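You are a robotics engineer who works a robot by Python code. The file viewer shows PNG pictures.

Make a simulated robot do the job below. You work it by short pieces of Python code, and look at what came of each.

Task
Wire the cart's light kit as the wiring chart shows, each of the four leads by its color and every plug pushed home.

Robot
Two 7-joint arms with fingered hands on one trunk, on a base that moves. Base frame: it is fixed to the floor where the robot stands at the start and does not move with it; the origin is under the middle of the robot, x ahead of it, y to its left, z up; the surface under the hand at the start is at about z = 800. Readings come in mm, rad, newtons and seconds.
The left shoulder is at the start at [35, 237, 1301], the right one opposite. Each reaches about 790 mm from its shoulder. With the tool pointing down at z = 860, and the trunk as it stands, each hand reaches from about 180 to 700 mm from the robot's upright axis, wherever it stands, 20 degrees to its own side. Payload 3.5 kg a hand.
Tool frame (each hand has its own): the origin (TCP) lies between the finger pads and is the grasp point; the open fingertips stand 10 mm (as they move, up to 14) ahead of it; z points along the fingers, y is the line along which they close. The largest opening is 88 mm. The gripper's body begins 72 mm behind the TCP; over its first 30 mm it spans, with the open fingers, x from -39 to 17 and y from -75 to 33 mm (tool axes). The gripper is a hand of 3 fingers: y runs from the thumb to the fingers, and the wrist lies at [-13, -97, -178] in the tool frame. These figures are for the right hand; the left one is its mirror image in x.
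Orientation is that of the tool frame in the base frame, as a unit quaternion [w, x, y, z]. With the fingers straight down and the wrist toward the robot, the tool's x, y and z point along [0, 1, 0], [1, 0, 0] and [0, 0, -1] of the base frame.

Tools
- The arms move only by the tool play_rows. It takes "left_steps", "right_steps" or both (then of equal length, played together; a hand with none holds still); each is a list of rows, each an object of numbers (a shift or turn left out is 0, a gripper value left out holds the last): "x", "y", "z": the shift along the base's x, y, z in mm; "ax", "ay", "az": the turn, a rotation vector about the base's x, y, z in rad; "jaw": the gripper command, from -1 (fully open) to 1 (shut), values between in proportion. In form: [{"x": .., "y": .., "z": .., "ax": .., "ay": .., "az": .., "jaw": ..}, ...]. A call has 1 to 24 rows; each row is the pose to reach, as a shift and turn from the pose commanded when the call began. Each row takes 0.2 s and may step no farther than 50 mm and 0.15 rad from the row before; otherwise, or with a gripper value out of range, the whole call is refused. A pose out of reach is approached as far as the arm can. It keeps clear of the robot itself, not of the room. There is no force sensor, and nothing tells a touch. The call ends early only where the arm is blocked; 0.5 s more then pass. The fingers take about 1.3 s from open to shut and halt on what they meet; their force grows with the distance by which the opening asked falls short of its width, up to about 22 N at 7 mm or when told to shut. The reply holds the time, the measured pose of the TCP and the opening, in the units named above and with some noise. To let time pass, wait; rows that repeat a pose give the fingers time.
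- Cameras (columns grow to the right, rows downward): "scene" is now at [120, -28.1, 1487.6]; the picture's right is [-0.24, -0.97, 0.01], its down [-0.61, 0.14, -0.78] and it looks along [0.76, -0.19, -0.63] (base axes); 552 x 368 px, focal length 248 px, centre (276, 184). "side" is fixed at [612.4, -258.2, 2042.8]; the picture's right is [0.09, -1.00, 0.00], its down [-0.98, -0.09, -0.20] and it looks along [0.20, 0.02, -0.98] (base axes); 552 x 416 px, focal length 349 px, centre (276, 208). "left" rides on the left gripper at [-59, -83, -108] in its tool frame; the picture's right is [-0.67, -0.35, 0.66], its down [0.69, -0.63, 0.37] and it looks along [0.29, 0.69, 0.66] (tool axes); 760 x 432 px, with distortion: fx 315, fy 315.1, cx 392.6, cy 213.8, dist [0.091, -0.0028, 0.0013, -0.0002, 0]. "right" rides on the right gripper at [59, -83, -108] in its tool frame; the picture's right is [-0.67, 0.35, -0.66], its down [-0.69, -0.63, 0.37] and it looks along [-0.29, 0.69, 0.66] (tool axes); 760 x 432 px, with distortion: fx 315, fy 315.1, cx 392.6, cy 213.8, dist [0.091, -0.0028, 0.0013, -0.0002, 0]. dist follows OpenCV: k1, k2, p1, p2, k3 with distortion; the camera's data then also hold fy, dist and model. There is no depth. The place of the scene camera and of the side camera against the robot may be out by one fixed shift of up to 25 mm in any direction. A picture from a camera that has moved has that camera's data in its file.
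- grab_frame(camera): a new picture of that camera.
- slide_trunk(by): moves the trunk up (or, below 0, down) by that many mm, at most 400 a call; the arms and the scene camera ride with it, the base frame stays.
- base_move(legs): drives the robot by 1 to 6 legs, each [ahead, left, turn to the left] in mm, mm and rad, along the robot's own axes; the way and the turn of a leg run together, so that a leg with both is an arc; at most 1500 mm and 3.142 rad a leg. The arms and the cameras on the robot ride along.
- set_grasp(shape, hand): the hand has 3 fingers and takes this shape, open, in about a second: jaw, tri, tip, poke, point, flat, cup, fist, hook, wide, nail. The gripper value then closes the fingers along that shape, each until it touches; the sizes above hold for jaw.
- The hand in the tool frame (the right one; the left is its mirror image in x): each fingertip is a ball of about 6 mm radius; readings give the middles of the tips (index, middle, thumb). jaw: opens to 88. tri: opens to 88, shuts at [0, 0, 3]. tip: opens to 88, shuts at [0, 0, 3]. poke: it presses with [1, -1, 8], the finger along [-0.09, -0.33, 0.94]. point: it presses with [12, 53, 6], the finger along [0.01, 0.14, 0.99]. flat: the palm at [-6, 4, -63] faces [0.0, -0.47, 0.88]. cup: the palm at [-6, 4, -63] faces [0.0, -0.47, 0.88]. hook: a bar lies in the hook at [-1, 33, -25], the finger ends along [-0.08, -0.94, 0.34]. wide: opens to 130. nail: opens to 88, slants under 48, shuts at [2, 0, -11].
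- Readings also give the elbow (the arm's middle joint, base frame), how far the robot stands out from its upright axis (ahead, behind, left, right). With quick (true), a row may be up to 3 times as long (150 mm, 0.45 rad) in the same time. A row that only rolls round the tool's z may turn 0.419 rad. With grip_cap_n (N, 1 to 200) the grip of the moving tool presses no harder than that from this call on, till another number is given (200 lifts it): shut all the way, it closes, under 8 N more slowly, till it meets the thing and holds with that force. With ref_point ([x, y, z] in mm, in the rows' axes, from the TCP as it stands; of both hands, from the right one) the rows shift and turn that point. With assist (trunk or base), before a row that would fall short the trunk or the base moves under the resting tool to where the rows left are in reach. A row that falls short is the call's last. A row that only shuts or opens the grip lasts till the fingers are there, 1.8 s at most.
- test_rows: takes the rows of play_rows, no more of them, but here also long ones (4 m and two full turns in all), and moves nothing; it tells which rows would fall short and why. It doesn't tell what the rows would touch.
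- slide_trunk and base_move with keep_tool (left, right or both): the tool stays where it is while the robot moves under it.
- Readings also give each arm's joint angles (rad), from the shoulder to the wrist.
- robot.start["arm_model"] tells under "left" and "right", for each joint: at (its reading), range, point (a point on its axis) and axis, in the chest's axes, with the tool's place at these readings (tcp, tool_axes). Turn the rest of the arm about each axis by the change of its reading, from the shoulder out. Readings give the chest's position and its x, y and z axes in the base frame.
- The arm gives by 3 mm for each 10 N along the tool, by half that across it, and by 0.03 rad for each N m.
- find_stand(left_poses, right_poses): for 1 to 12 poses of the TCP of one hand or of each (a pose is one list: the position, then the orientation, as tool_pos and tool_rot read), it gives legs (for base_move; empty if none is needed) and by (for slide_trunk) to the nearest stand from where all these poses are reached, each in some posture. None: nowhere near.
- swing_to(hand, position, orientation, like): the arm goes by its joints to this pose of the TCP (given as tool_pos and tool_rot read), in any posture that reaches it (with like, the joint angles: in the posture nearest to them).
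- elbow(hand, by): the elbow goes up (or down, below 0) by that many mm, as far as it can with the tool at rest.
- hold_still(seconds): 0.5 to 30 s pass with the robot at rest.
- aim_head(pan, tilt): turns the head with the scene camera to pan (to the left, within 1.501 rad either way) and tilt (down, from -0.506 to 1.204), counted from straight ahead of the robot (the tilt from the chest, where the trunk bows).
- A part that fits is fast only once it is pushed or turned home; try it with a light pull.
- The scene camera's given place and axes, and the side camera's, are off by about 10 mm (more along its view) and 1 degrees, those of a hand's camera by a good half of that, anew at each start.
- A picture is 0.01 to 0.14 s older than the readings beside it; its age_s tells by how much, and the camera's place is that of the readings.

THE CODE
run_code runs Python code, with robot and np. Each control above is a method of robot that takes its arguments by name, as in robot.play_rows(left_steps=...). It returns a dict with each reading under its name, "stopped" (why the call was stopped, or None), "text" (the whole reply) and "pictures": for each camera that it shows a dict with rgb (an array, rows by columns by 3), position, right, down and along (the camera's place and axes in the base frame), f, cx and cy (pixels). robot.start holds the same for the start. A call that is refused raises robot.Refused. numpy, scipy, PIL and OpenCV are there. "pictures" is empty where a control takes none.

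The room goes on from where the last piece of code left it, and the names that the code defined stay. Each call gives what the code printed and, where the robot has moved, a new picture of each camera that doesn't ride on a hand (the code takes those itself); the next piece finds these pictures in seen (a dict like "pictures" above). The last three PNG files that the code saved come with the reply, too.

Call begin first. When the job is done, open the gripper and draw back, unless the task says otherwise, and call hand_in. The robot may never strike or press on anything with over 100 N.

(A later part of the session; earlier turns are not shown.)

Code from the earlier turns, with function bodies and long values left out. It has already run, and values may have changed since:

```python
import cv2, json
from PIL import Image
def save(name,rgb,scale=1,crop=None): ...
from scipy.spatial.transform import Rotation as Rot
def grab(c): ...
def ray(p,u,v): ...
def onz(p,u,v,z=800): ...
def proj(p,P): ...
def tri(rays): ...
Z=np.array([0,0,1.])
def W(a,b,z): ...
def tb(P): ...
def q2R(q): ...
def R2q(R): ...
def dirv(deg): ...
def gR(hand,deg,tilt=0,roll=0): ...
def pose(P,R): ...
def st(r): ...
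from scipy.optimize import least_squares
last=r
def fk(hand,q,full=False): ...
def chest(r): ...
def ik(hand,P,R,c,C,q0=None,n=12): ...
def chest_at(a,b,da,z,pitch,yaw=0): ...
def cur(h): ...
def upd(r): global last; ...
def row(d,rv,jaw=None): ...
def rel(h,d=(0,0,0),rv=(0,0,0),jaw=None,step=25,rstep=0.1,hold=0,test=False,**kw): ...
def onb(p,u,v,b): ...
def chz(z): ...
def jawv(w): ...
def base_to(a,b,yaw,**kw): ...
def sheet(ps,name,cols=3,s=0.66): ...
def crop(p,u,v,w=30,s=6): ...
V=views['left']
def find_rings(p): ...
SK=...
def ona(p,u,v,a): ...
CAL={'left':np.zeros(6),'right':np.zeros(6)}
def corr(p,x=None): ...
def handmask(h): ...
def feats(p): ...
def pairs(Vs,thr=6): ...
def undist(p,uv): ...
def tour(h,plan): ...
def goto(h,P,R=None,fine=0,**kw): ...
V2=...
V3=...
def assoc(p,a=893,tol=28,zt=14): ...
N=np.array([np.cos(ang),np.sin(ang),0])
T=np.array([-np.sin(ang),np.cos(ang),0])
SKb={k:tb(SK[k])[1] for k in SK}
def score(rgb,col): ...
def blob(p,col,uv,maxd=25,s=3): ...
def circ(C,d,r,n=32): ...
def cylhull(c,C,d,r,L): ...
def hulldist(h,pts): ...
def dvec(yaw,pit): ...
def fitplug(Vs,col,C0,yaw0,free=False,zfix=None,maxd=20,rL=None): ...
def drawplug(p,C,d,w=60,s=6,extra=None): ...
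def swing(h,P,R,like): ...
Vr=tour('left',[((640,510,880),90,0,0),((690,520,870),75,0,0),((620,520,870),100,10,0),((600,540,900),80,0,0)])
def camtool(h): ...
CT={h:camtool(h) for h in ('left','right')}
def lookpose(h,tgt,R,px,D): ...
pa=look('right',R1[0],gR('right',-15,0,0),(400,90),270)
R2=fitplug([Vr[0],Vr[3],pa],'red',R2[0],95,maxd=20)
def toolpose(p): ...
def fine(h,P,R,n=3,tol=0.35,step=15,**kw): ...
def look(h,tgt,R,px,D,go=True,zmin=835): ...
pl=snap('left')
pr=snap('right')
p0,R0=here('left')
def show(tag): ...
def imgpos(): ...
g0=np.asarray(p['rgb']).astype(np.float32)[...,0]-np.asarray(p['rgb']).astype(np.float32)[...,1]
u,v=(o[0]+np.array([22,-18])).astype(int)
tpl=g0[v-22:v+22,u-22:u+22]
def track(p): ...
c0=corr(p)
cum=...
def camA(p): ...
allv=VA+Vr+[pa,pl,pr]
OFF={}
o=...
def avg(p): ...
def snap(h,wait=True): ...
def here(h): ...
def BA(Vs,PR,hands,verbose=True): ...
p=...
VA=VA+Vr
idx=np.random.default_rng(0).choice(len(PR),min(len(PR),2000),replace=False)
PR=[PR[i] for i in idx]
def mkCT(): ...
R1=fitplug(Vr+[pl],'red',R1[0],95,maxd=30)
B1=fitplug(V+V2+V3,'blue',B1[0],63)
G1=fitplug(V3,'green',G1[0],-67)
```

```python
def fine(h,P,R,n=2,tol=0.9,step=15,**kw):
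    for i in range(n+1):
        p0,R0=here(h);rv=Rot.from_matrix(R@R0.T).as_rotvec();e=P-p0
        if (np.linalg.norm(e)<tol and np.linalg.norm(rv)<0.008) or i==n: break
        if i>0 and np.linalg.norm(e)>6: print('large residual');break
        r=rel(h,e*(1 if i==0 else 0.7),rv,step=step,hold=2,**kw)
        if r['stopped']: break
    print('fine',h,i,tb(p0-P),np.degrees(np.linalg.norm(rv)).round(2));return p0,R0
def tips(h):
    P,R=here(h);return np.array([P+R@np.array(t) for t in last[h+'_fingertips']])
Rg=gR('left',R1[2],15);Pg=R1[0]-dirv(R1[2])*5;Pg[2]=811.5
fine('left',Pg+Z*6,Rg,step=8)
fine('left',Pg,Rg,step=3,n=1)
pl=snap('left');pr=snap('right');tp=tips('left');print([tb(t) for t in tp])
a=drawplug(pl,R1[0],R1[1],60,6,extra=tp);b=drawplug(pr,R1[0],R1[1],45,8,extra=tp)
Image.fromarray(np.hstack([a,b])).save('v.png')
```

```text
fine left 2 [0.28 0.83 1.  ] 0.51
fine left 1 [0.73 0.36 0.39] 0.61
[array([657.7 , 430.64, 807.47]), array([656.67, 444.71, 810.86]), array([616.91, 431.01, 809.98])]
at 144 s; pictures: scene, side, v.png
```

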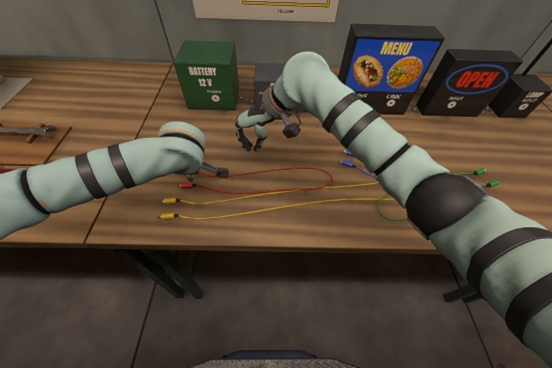

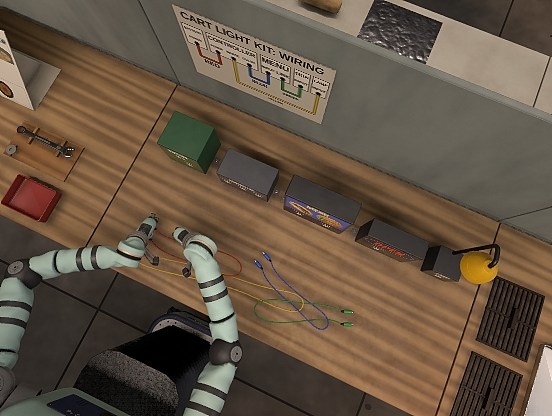

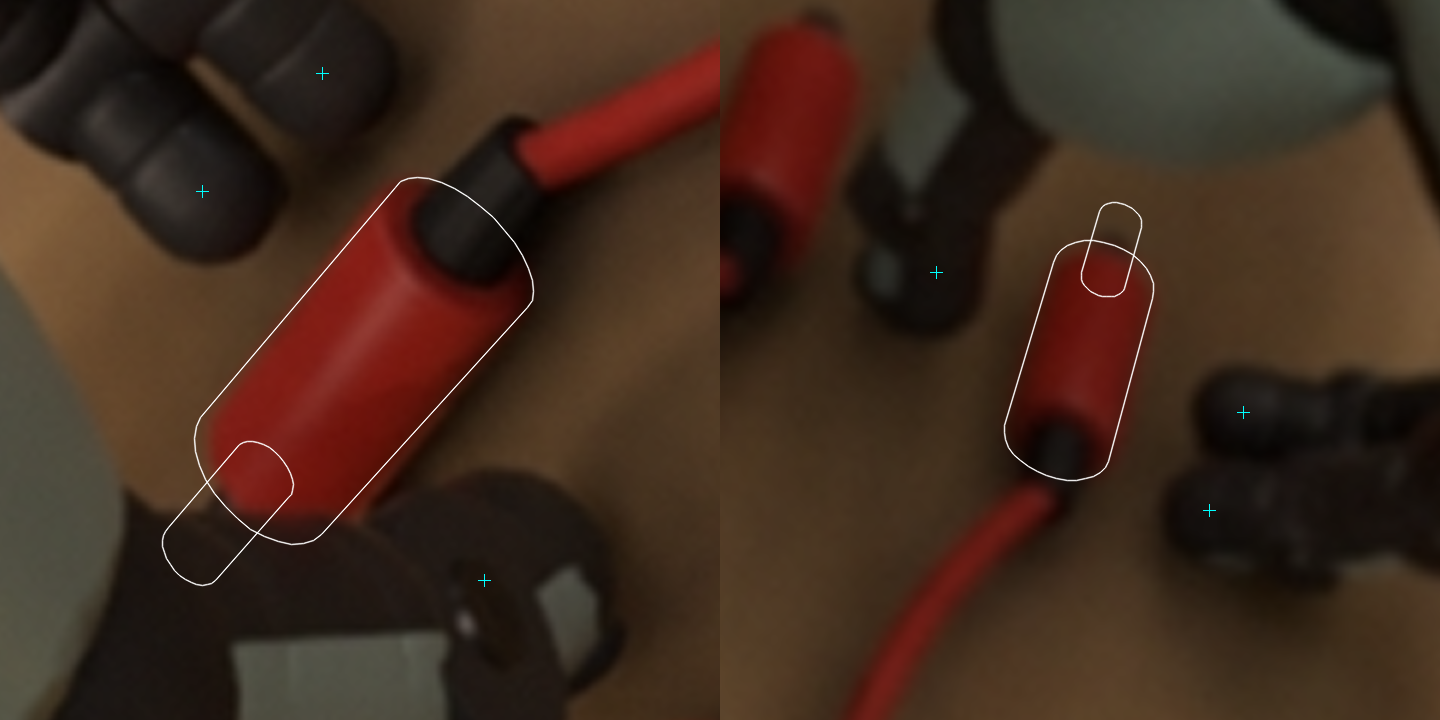

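```python
rel('left',-0.8*Z-0.5*N,hold=1)
r=rel('left',jaw=1,grip_cap_n=7);r=rel('left',jaw=1,hold=3);print(last['left_grip_width'],last['left_fingertips'])
def both(C,d,wl=60,wr=45,h='left'):
    pl=snap('left');pr=snap('right',False);tp=tips(h)
    a=drawplug(pl,C,d,wl,360//wl,extra=tp);b=drawplug(pr,C,d,wr,360//wr,extra=tp)
    return pl,pr,np.hstack([a,b])
C0=R1[0].copy();C0[2]=806.5
pl,pr,im1=both(C0,dirv(96));print([tb(t) for t in tips('left')])
rel('left',Z*16,step=8,hold=2);print(last['left_grip_width'],last['left_fingertips'])
pl,pr,im2=both(C0+16*Z,dirv(96))
Image.fromarray(np.vstack([im1,im2])).save('v.png')
```

```text
5.2 [[-4.9, 8.3, 3.4], [10.1, 7.1, 4.1], [0.2, -12.5, 3.3]]
[array([646.06, 428.96, 807.9 ]), array([643.27, 443.4 , 811.16]), array([624.84, 431.6 , 809.17])]
0.0 [[-5.2, 3.7, 2.7], [8.9, 2.6, 3.2], [0.1, -7.0, 2.4]]
at 151 s; pictures: scene, side, v.png
```

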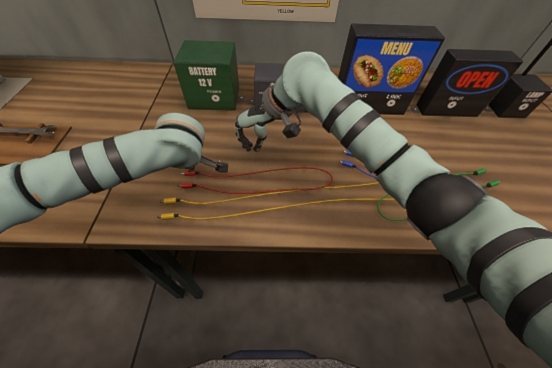

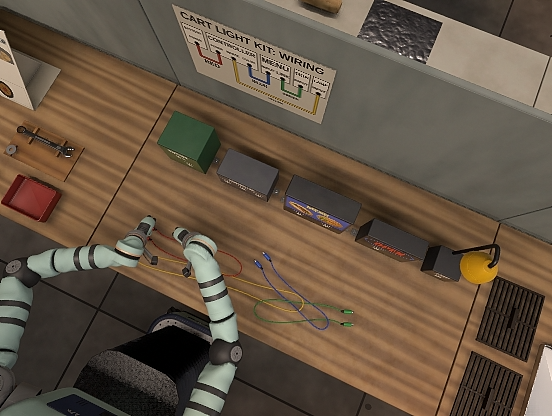

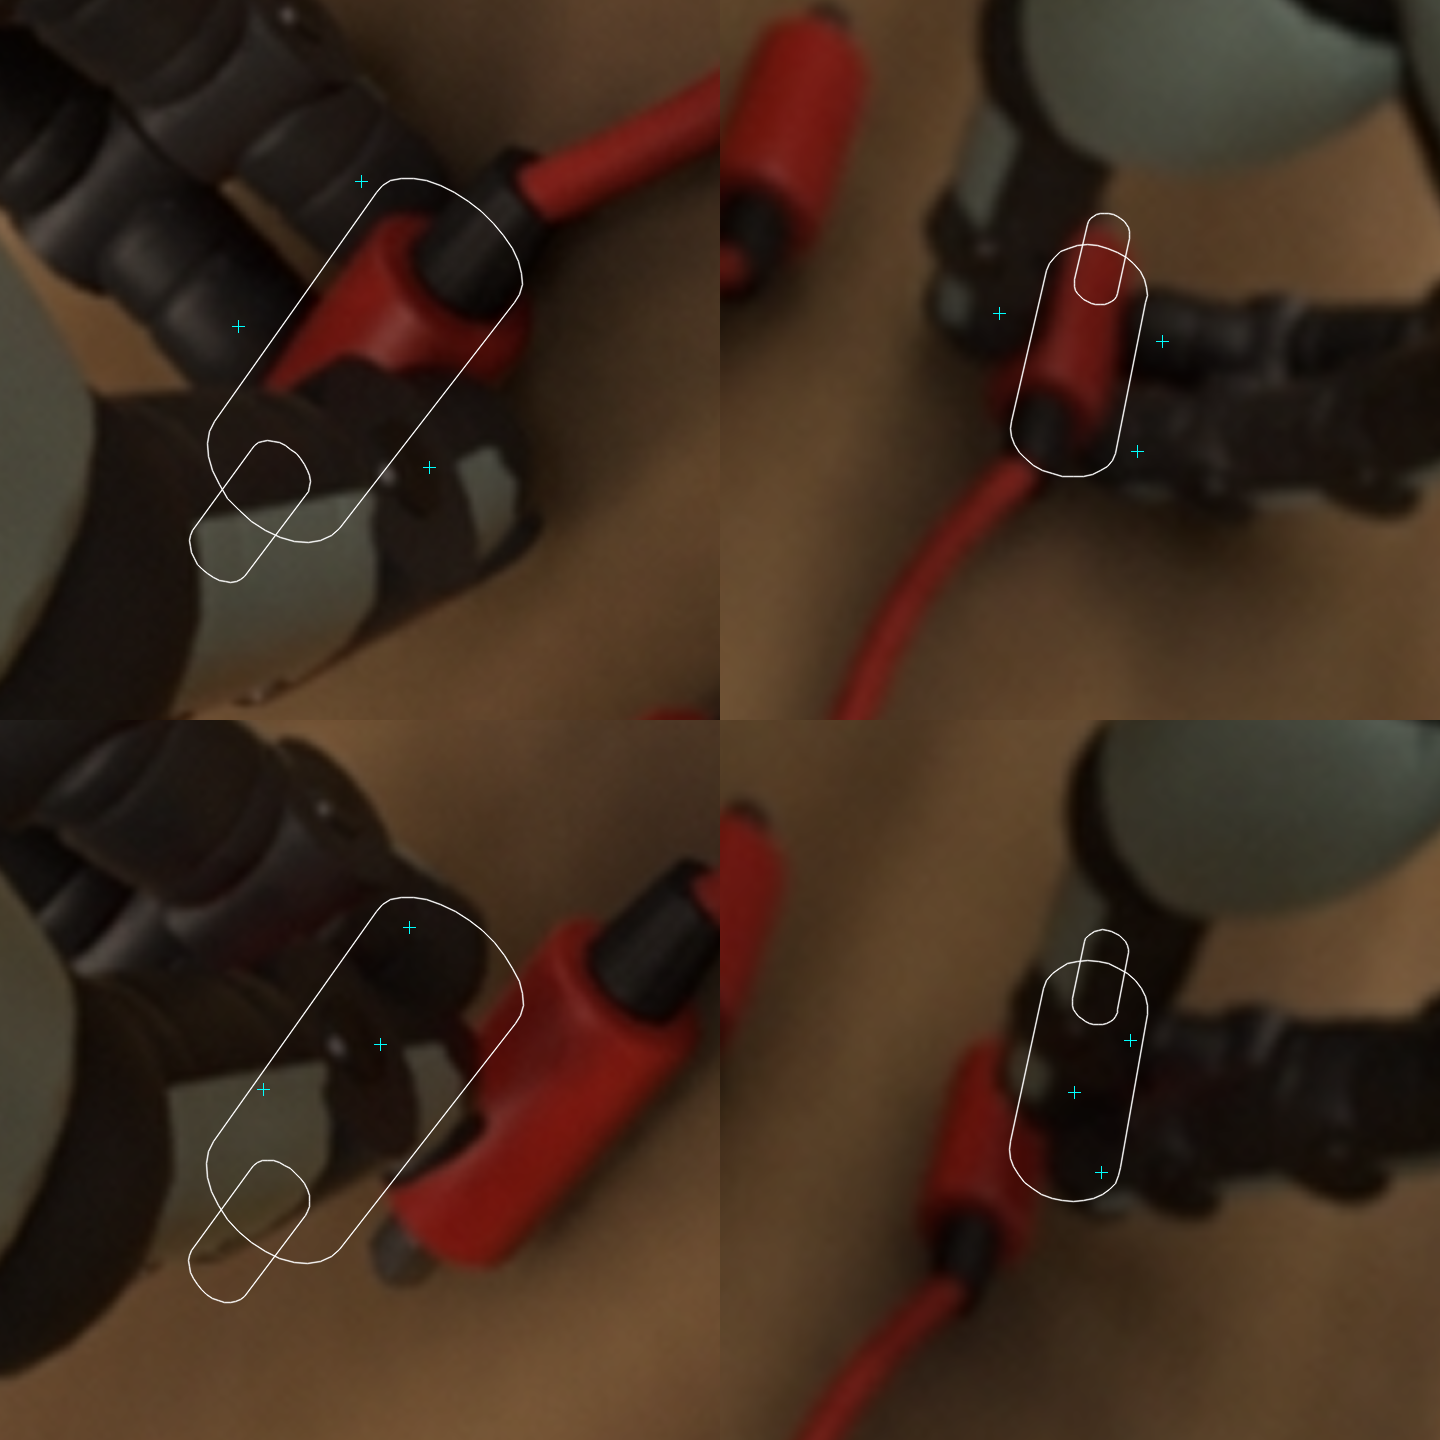

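```python
rel('left',Z*20,jaw=jawv(29))
goto('left',W(640,440,900),gR('left',90,0))
ims=[]
for sh in ('jaw','tri','tip','nail'):
    upd(robot.set_grasp(shape=sh,hand='left'));print(sh,last['left_fingertips'],last['left_grip_width'])
    for w in (24,12):
        rel('left',jaw=jawv(w));print('  ',w,last['left_fingertips'],last['left_grip_width'])
    pl=snap('left');pr=snap('right',False);P,R=here('left')
    u=proj(corr(pl),P)[0];u2=proj(corr(pr),P+20*Z)[0]
    ims.append(np.vstack([crop(pl,u[0]-20,u[1],90,2),crop(pr,u2[0],u2[1],60,3)]))
Image.fromarray(np.hstack(ims)).save('v.png');save('r.png',pr['rgb'],1.5)
```

```text
jaw [[-4.9, 46.8, 2.4], [9.3, 49.2, 3.2], [-0.5, -48.5, 1.7]] 82.0
   24 [[-5.3, 18.0, 3.1], [9.1, 18.6, 2.8], [0.1, -18.0, 2.6]] 24.9
   12 [[-4.8, 10.5, 2.7], [9.5, 13.2, 3.6], [-0.4, -13.2, 1.6]] 14.1
tri [[-6.3, 47.3, 3.1], [7.2, 47.6, 4.1], [-1.2, -47.7, 1.4]] 82.3
   24 [[-7.6, 18.0, 3.8], [7.5, 18.5, 3.0], [0.6, -18.2, 2.0]] 25.7
   12 [[-6.7, 12.1, 2.7], [6.6, 10.9, 3.0], [-0.1, -13.0, 2.1]] 12.8
tip [[-1.2, 48.6, 2.9], [6.7, -3.0, -36.8], [0.0, -47.5, 2.6]] 77.5
   24 [[-0.2, 18.1, 3.2], [8.6, -2.9, -39.8], [0.4, -19.1, 2.9]] 24.8
   12 [[-0.7, 6.7, 2.0], [6.9, -3.2, -41.9], [-0.9, -8.4, 1.6]] 12.4
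nail [[0.3, 47.2, 2.6], [7.0, -2.8, -39.3], [-0.2, -48.9, 1.4]] 80.5
   24 [[-1.5, 17.3, -10.8], [6.6, -3.0, -40.3], [-1.9, -19.3, -12.0]] 24.8
   12 [[-3.1, 9.9, -10.8], [8.4, -3.0, -40.7], [-2.2, -12.0, -11.8]] 11.5
at 174 s; pictures: scene, side, v.png, r.png
```

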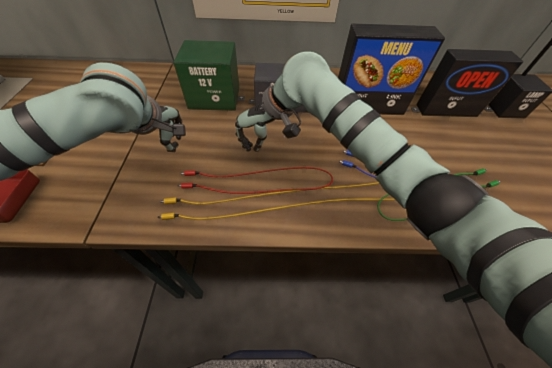

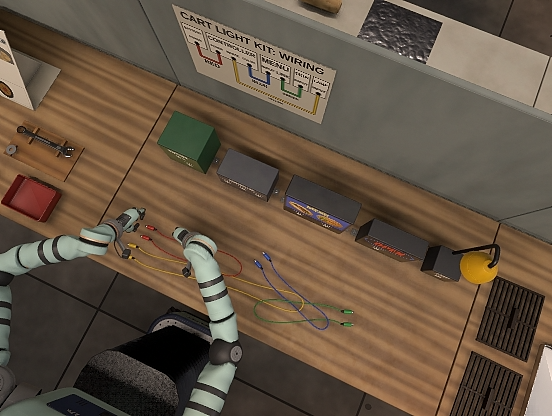

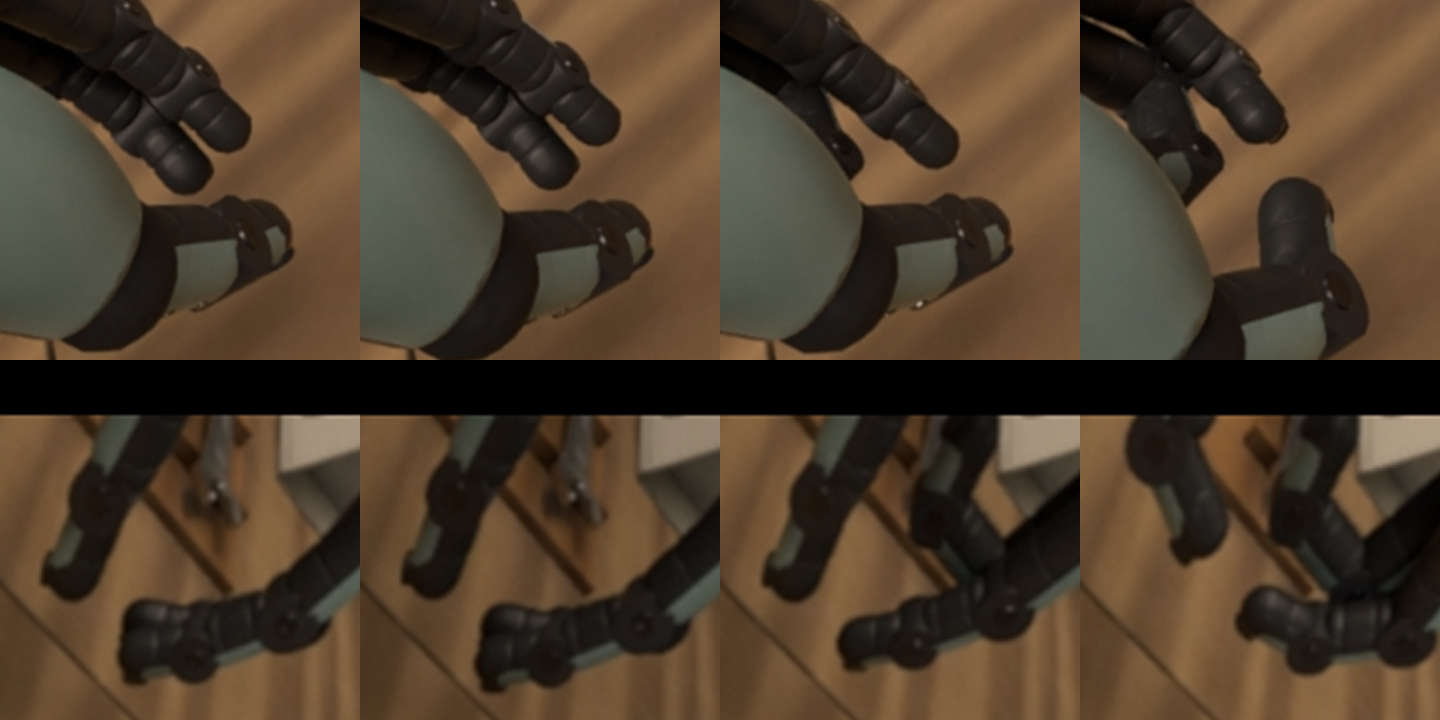

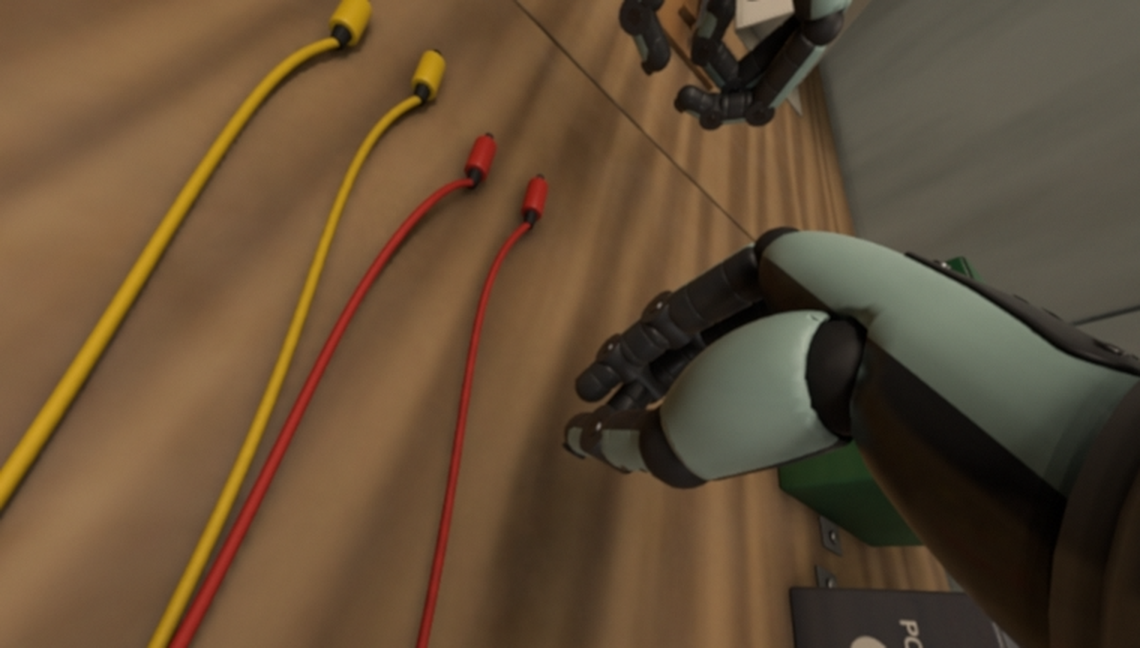

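```python
upd(robot.set_grasp(shape='tip',hand='left'));rel('left',jaw=jawv(26))
Vq=tour('left',[((640,500,870),90,0,0),((640,450,850),96,25,0)])
Vq.append(snap('right'))
R1=fitplug(Vq,'red',R1[0],96,maxd=20,zfix=806.2)
Image.fromarray(np.hstack([drawplug(p,R1[0],R1[1],45,5) for p in Vq])).save('v.png')
```

```text
red 2 [634.87 436.07 806.2 ] yaw,pitch [95.23  0.  ] r,L 6.05 25 med 1.06
at 182 s; pictures: scene, side, v.png
```

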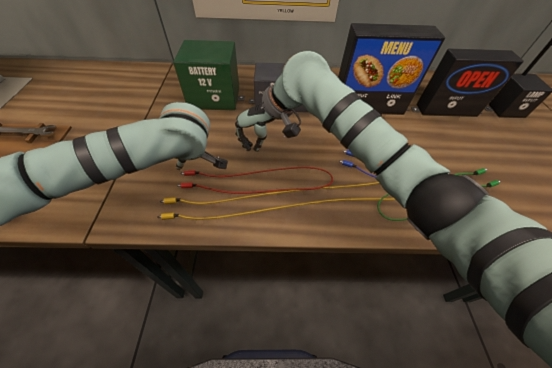

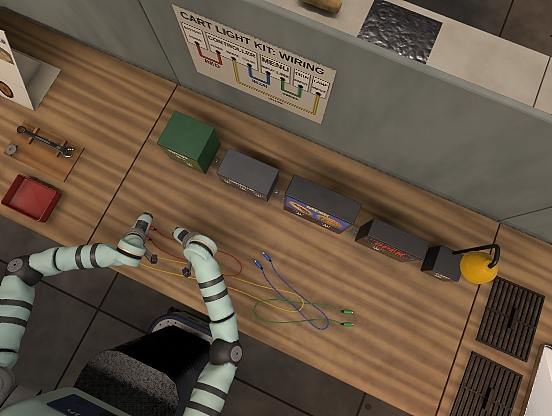

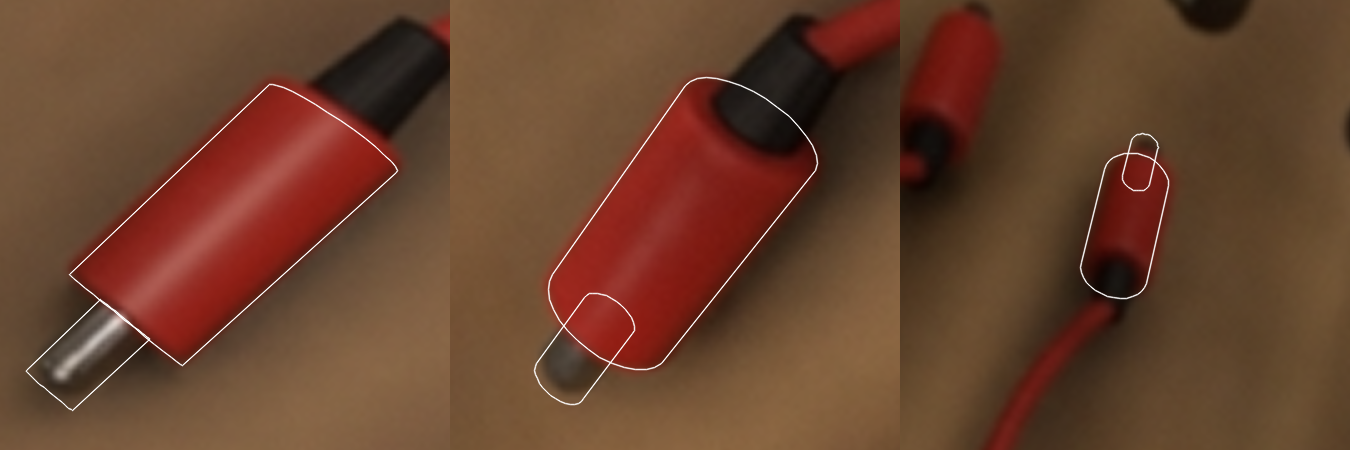

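```python
def gray(p): 
    g=np.asarray(p['rgb']).astype(np.float32);return g
def tmatch(p0,p1,uv,w=16,srch=22,s=4):
    u,v=int(round(uv[0])),int(round(uv[1]))
    a=crop(p1,u,v,w+srch,s).astype(np.float32);b=crop(p0,u,v,w,s).astype(np.float32)
    m=cv2.matchTemplate(a,b,cv2.TM_CCOEFF_NORMED);_,mx,_,loc=cv2.minMaxLoc(m);x,y=loc;dx=dy=0
    if 0<x<m.shape[1]-1 and 0<y<m.shape[0]-1:
        dx=.5*(m[y,x-1]-m[y,x+1])/(m[y,x-1]-2*m[y,x]+m[y,x+1]);dy=.5*(m[y-1,x]-m[y+1,x])/(m[y-1,x]-2*m[y,x]+m[y+1,x])
    return np.array([x+dx,y+dy])/s-srch
Rg=gR('left',R1[2],24);Pg=R1[0]-dirv(R1[2])*6.5;Pg[2]=813
fine('left',Pg+Z*10,Rg,step=10);fine('left',Pg,Rg,step=4,n=1)
p0_=snap('left');c0=corr(p0_);tp=tips('left');print([tb(t) for t in tp])
rear=R1[0]-R1[1]*14
uvp=proj(c0,rear)[0];uvi=proj(c0,tp[0])[0];uvt=proj(c0,tp[2])[0]
for i in range(1,8):
    rel('left',-Z,hold=2);p=snap('left',False)
    print(i,toolpose(p)[0][2].round(1),'plug',tmatch(p0_,p,uvp),'pred',proj(c0,rear+Z*i)[0]-uvp,'index',tmatch(p0_,p,uvi,12,8),'thumb',tmatch(p0_,p,uvt+[6,0],12,8))
pl,pr,im1=both(R1[0],R1[1]);Image.fromarray(im1).save('v.png');print([tb(t) for t in tips('left')])
```

```text
fine left 1 [-0.09  0.21  0.78] 0.26
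fine left 1 [-0.69  0.24  0.36] 0.36
[array([652.66, 432.52, 810.44]), array([632.87, 420.57, 851.95]), array([615.83, 429.02, 811.47])]
1 813.0 plug [-1.95  1.16] pred [-1.98  0.1 ] index [ 0.08 -0.02] thumb [ 0.01 -0.02]
2 811.7 plug [-4.84  0.31] pred [-3.97  0.2 ] index [ 0.   -0.07] thumb [-0.02 -0.08]
3 811.2 plug [-6.52  0.1 ] pred [-5.98  0.31] index [-0.16 -0.19] thumb [-0.07 -0.06]
4 810.9 plug [-7.47  0.79] pred [-8.    0.41] index [-0.44 -0.32] thumb [-0.31  0.21]
5 810.4 plug [-8.14  4.07] pred [-10.04   0.52] index [-0.93  1.03] thumb [-0.21  2.86]
6 810.8 plug [-7.4   4.08] pred [-12.09   0.63] index [-0.75 -1.09] thumb [-0.14  1.83]
7 809.0 plug [-7.43  5.19] pred [-14.16   0.74] index [-1.17  5.22] thumb [-3.94  4.35]
[array([650.84, 432.05, 806.87]), array([632.85, 418.71, 851.43]), array([618.57, 430.23, 807.32])]
at 191 s; pictures: scene, side, v.png
```

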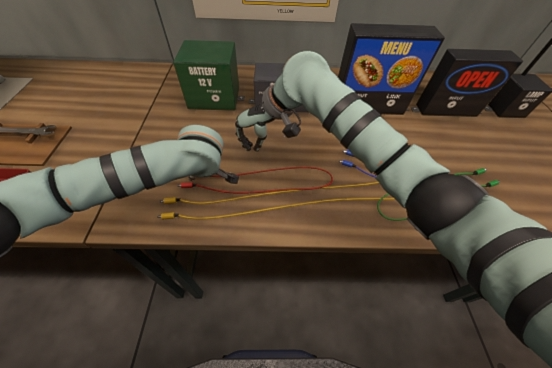

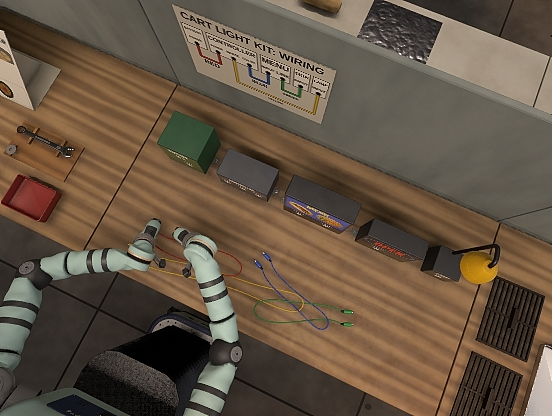

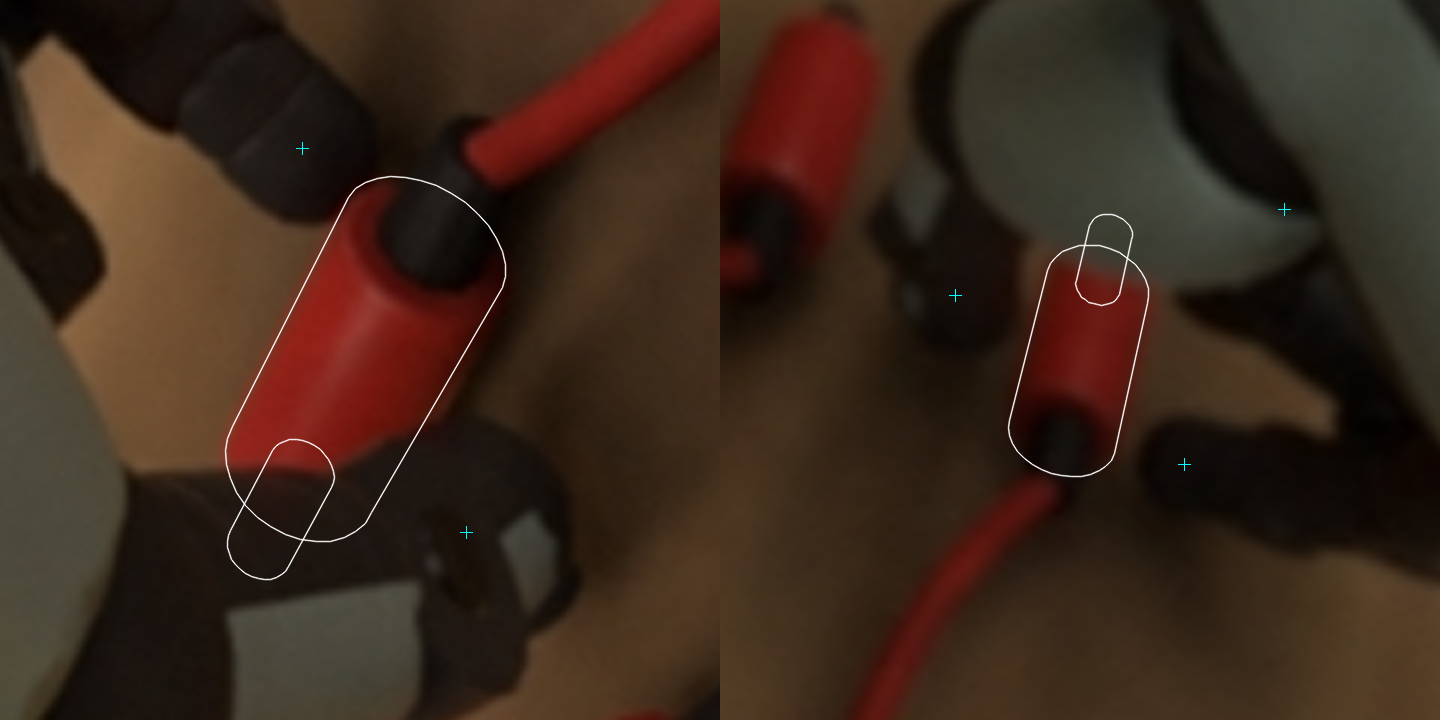

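```python
rel('left',2.5*Z,hold=2)
r=rel('left',jaw=1,grip_cap_n=7);r=rel('left',jaw=1,hold=3);print(last['left_grip_width'],last['left_fingertips'])
pl,pr,im1=both(R1[0],R1[1]);print([tb(t) for t in tips('left')])
rel('left',Z*16,step=6,hold=2);print(last['left_grip_width'],last['left_fingertips'])
pl,pr,im2=both(R1[0]+15*Z,R1[1])
Image.fromarray(np.vstack([im1,im2])).save('v.png')
```

```text
14.5 [[-0.8, 9.5, 1.6], [6.5, -0.1, -48.6], [-0.2, -12.1, 2.7]]
[array([645.21, 430.35, 808.47]), array([636.98, 415.57, 857.24]), array([623.61, 429.32, 807.71])]
11.8 [[-1.0, 10.1, 3.2], [7.0, -2.9, -45.5], [-0.2, -12.1, 2.7]]
at 196 s; pictures: scene, side, v.png
```

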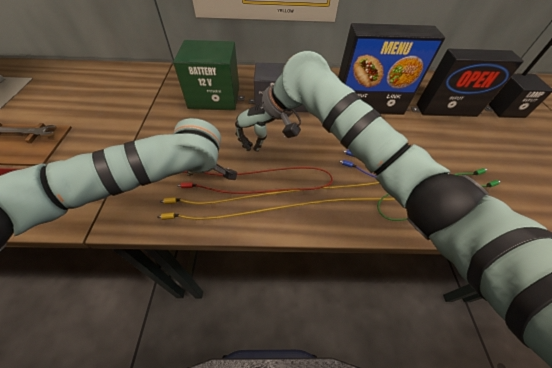

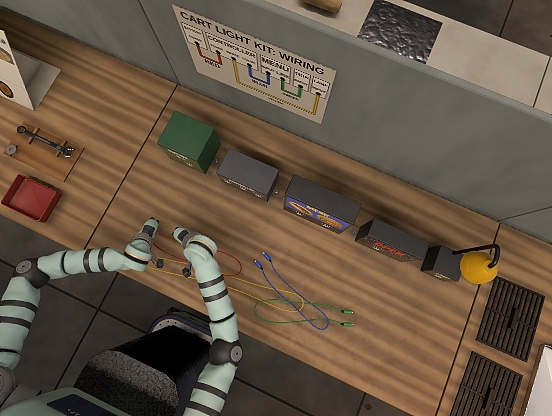

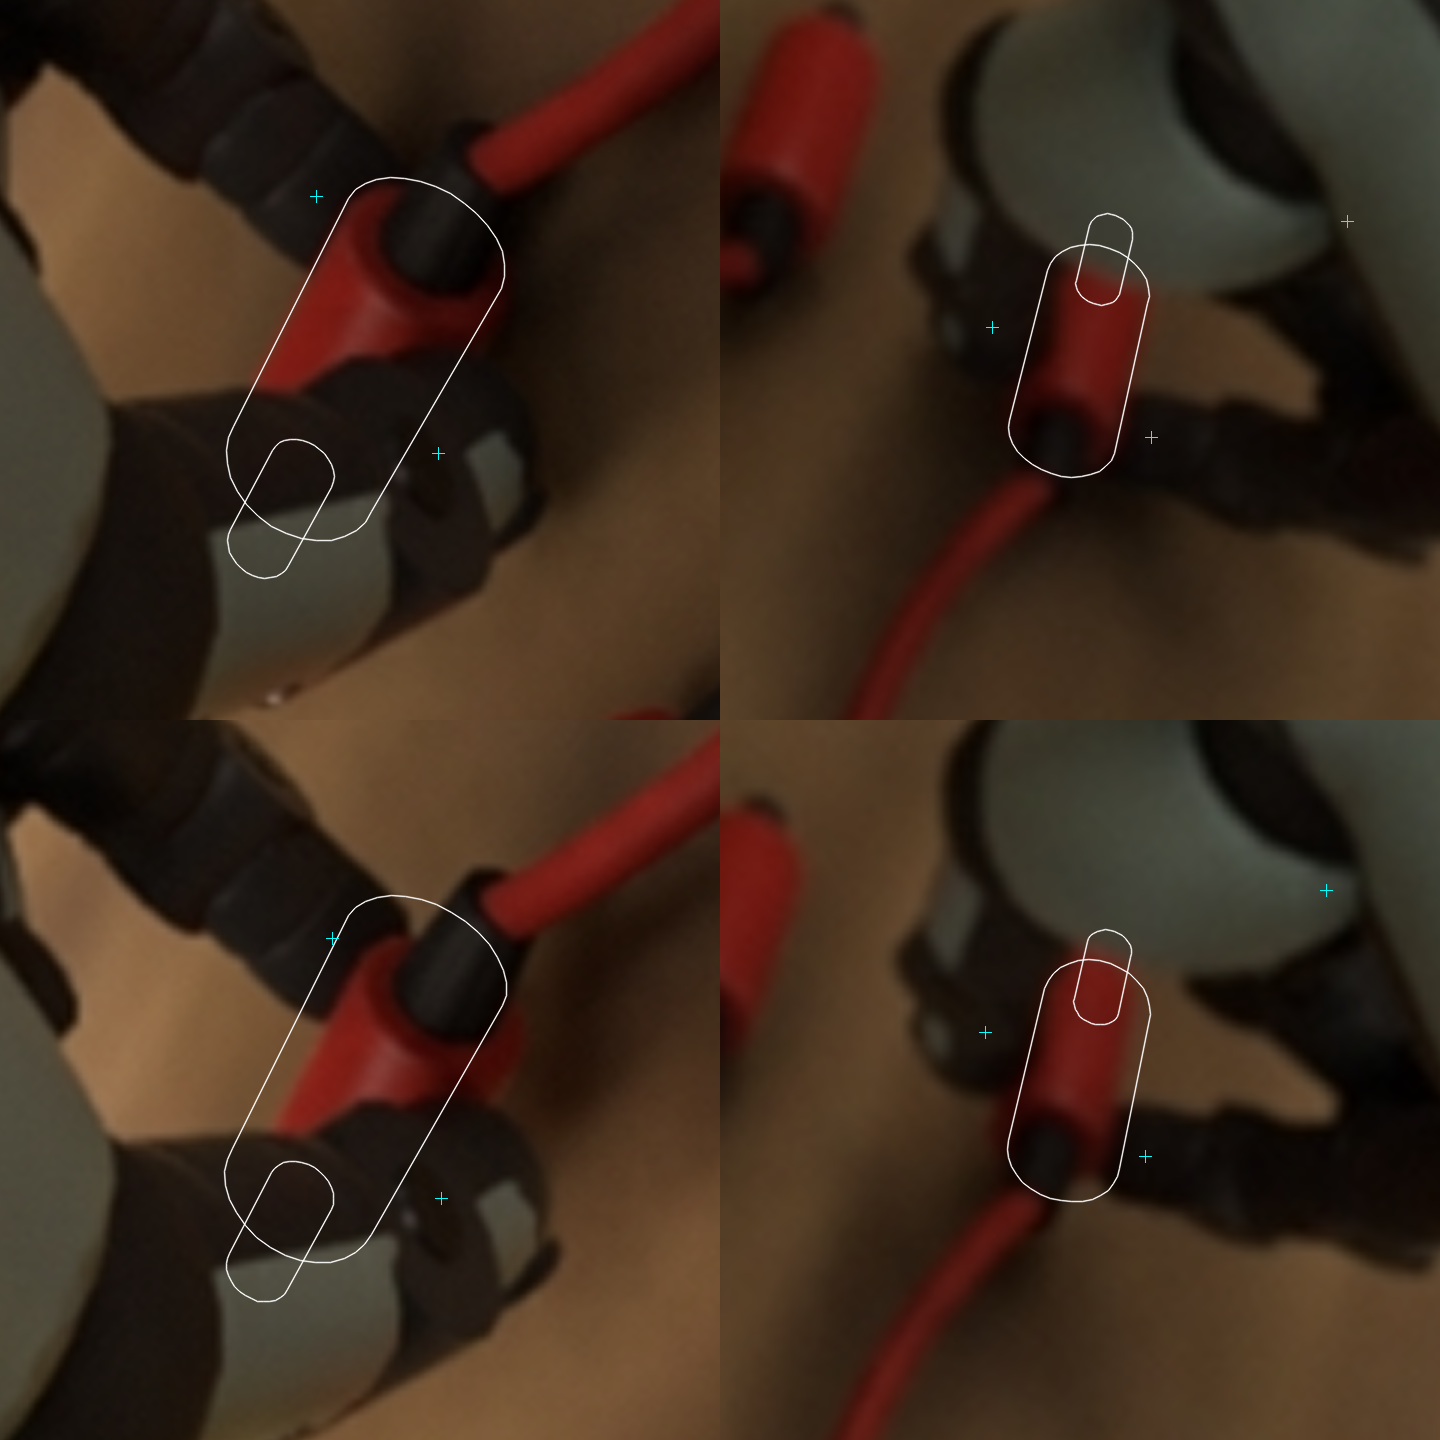

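```python
pA=snap('left');uvr=np.array([408,262])
ims=[crop(pA,400,270,40,6)]
for i in range(3):
    upd(robot.hold_still(seconds=3));p=snap('left',False);ims.append(crop(p,400,270,40,6))
    print(tmatch(pA,p,(410,262),10,10),last['left_grip_width'],last['left_fingertips'])
Image.fromarray(np.hstack(ims[:3])).save('v.png')
```

```text
[-0.01  0.02] 11.8 [[-1.0, 10.1, 3.2], [7.0, -2.9, -45.5], [-0.2, -12.1, 2.7]]
[0.91 2.04] 12.0 [[-1.3, 8.9, 3.3], [7.0, -2.9, -45.5], [1.1, -13.1, 1.9]]
[0.57 1.44] 12.0 [[-1.3, 8.9, 3.3], [7.0, -2.9, -45.5], [-0.4, -12.2, 2.5]]
at 205 s; pictures: scene, side, v.png
```

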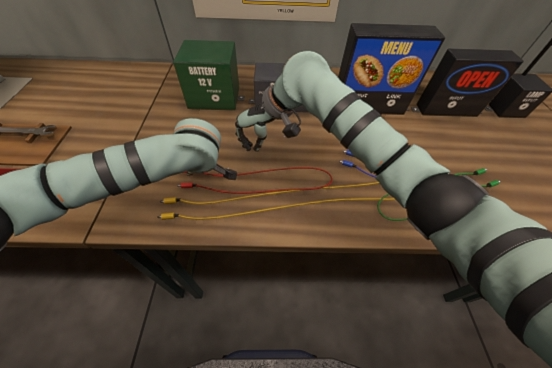

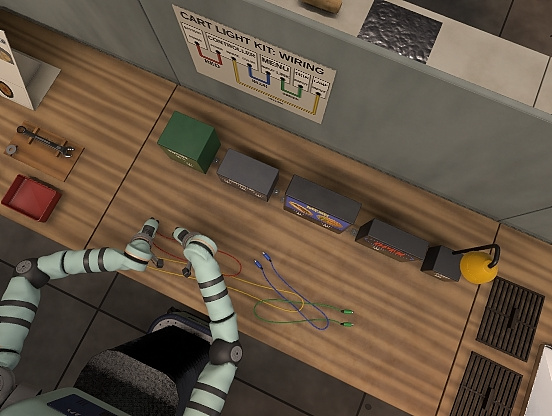

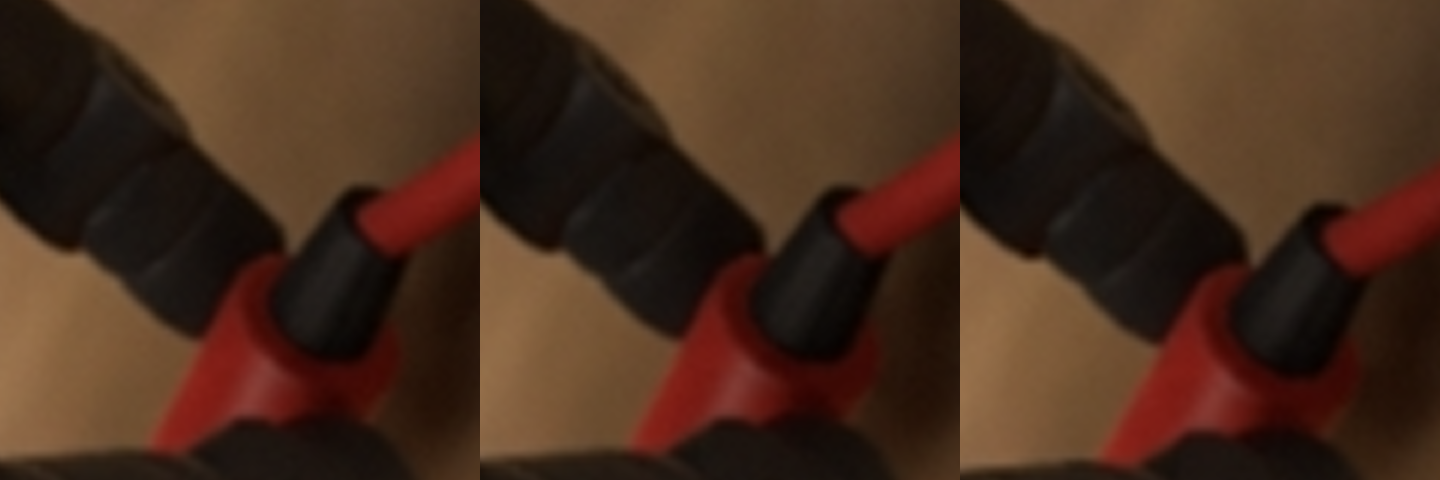

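```python
pA=snap('left');ims=[crop(pA,400,270,40,4)];ims2=[]
def rv_(): 
    p=snap('right',False);u=proj(corr(p),here('left')[0])[0];return crop(p,u[0],u[1],32,5)
ims2.append(rv_())
for cap in (12,200,200):
    rel('left',jaw=1,grip_cap_n=cap);upd(robot.hold_still(seconds=3));p=snap('left',False);ims.append(crop(p,400,270,40,4));ims2.append(rv_())
    print(tmatch(pA,p,(410,262),10,10),last['left_grip_width'],last['left_fingertips'])
Image.fromarray(np.vstack([np.hstack(ims),np.hstack(ims2)])).save('v.png')
```

```text
[0.52 0.19] 11.1 [[-1.3, 8.9, 3.3], [6.6, -2.9, -48.3], [-0.4, -12.2, 2.5]]
[1.63 1.3 ] 8.9 [[-1.3, 8.1, 3.4], [6.8, -1.4, -49.9], [0.1, -11.4, 2.6]]
[0.54 0.  ] 9.7 [[-1.3, 8.1, 3.4], [6.8, -1.4, -49.9], [-0.8, -11.4, 1.4]]
at 216 s; pictures: scene, side, v.png
```

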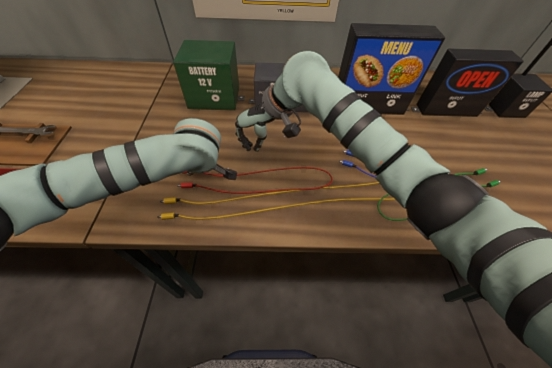

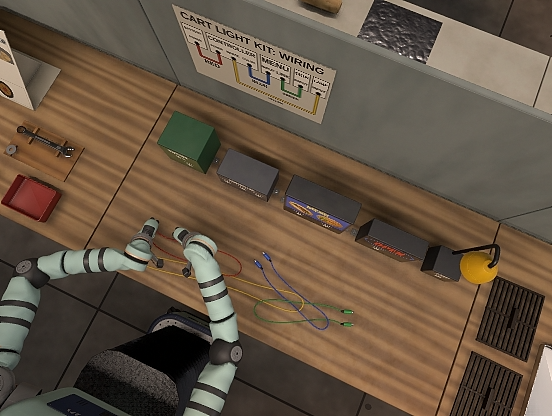

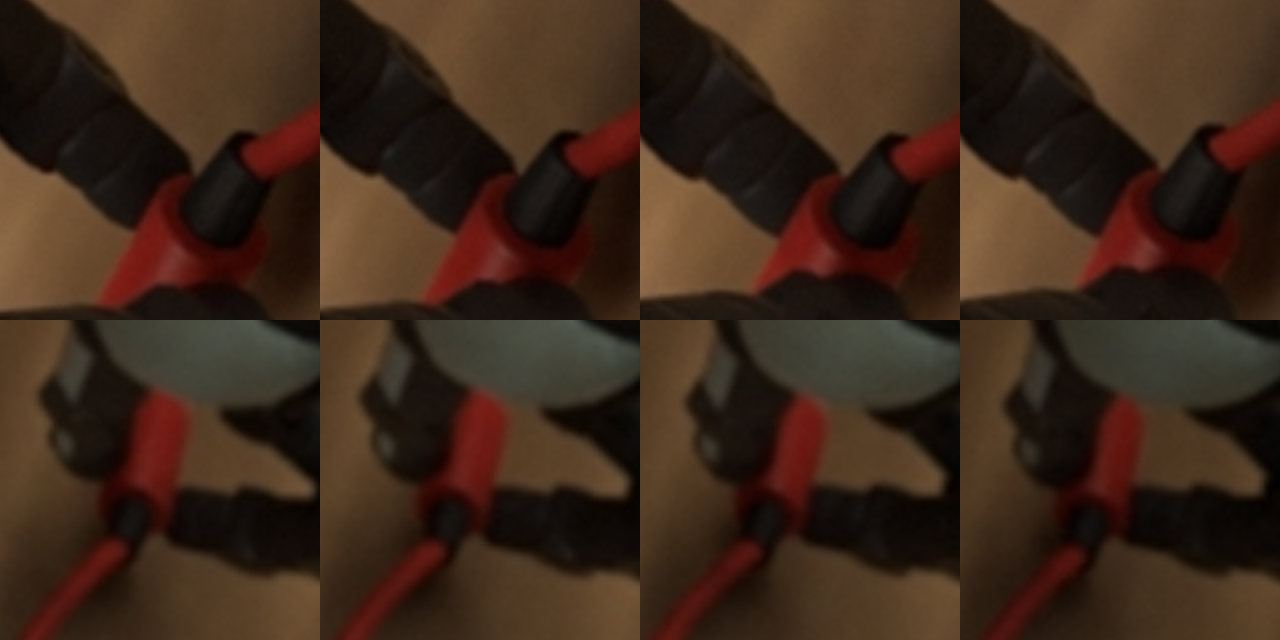

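```python
goto('right',W(560,20,930),gR('right',-30,0))
rel('left',Z*35,step=12)
Pn=W(620,390,860);Rn=gR('left',0,24)
print(goto('left',Pn,Rn,test=True))
c,C=chest_at(215,130,16,1146,8.3)
for P in (W(870,255,845),W(800,255,845)):
    o=ik('left',P,Rn,c,C,n=3,q0=[1.2,1.2,-1.1,1.1,-1.1,1.0,1.2])
    for x in o: print(x)
st(last)
```

```text
goto err right [ 3.04 -2.27  4.1 ] 0.11975231677772434
every row is in reach
left fingertips at the last pose, as now bent (base frame): [[711.0, 156.0, 858.0], [702.0, 170.0, 909.0], [718.0, 174.0, 859.0]]
(np.float64(0.036898384806274075), np.float64(0.997081031093161), array([ 1.37,  0.73, -1.38,  1.03, -1.26,  0.78,  1.47]))
(np.float64(0.002860909848302136), np.float64(0.9962168526856152), array([ 1.32,  0.72, -1.28,  1.03, -1.37,  0.83,  1.49]))
(np.float64(0.02920616782398267), np.float64(0.16492531713427194), array([ 1.62, -0.24,  1.92,  1.03,  1.95,  1.7 ,  0.23]))
(np.float64(0.009589897716882213), np.float64(1.0309485227103299), array([ 1.28,  0.93, -1.35,  1.48, -1.56,  0.65,  1.89]))
(np.float64(0.04579503000404752), np.float64(0.9460583380344425), array([ 1.45,  0.94, -1.62,  1.48, -1.28,  0.48,  1.84]))
(np.float64(0.033030491238874735), np.float64(0.0665408198834943), array([ 1.89, -0.33,  2.36,  1.47,  1.77,  1.72, -0.1 ]))
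left tb [635.08 430.78 858.4 ] w 9.6 q [1.108, 0.749, -1.044, 1.71, 1.11, -2.028, 1.682] elb [ 383.33  604.17 1035.5 ]
right tb [562.82  17.76 934.2 ] w 2.9 q [0.689, 0.934, -0.281, 1.915, 1.852, -1.66, 0.199] elb [ 300.81 -227.44 1003.4 ]
base [ 72.34 225.67] -0.32 chest [  89.88  223.96 1144.6 ] pitch -7.955271710494673 [[0.9385, -0.3129, -0.146], [0.3164, 0.9486, 0.0005], [0.1384, -0.0467, 0.9893]] [-223.0, 231.0] [604.0, 257.0, 441.0, 533.0] stopped None t 220.9
at 221 s; pictures: scene, side
```

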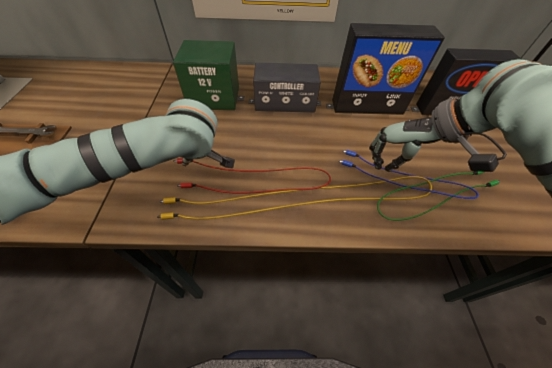

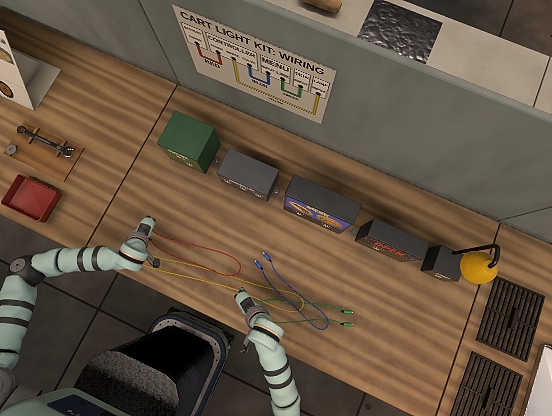

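```python
goto('left',W(625,400,860),gR('left',70,24),step=15,rstep=0.08)
r=base_to(212,130,0);st(r)
Pn=W(790,270,850);print(goto('left',Pn,Rn,test=True))
p=snap('left');save('l.png',p['rgb'],1.5)
```

```text
left tb [765.48 297.31 861.4 ] w 9.7 q [1.089, 0.841, -1.077, 1.861, 0.974, -1.66, 1.25] elb [ 519.96  528.07 1045.8 ]
right tb [696.91 -82.32 934.  ] w 2.9 q [0.691, 0.934, -0.281, 1.915, 1.85, -1.66, 0.199] elb [ 438.04 -321.02 1005.4 ]
base [212.68 128.93] -0.34 chest [ 226.22  130.8  1146.2 ] pitch -7.880070298667481 [[0.9337, -0.3273, -0.1452], [0.3308, 0.9437, 0.0], [0.1371, -0.0481, 0.9894]] [-223.0, 232.0] [583.0, 258.0, 463.0, 533.0] stopped None t 224.7
every row is in reach
left fingertips at the last pose, as now bent (base frame): [[832.0, -14.0, 847.0], [823.0, 0.0, 898.0], [839.0, 4.0, 848.0]]
at 225 s; pictures: scene, side, l.png
```

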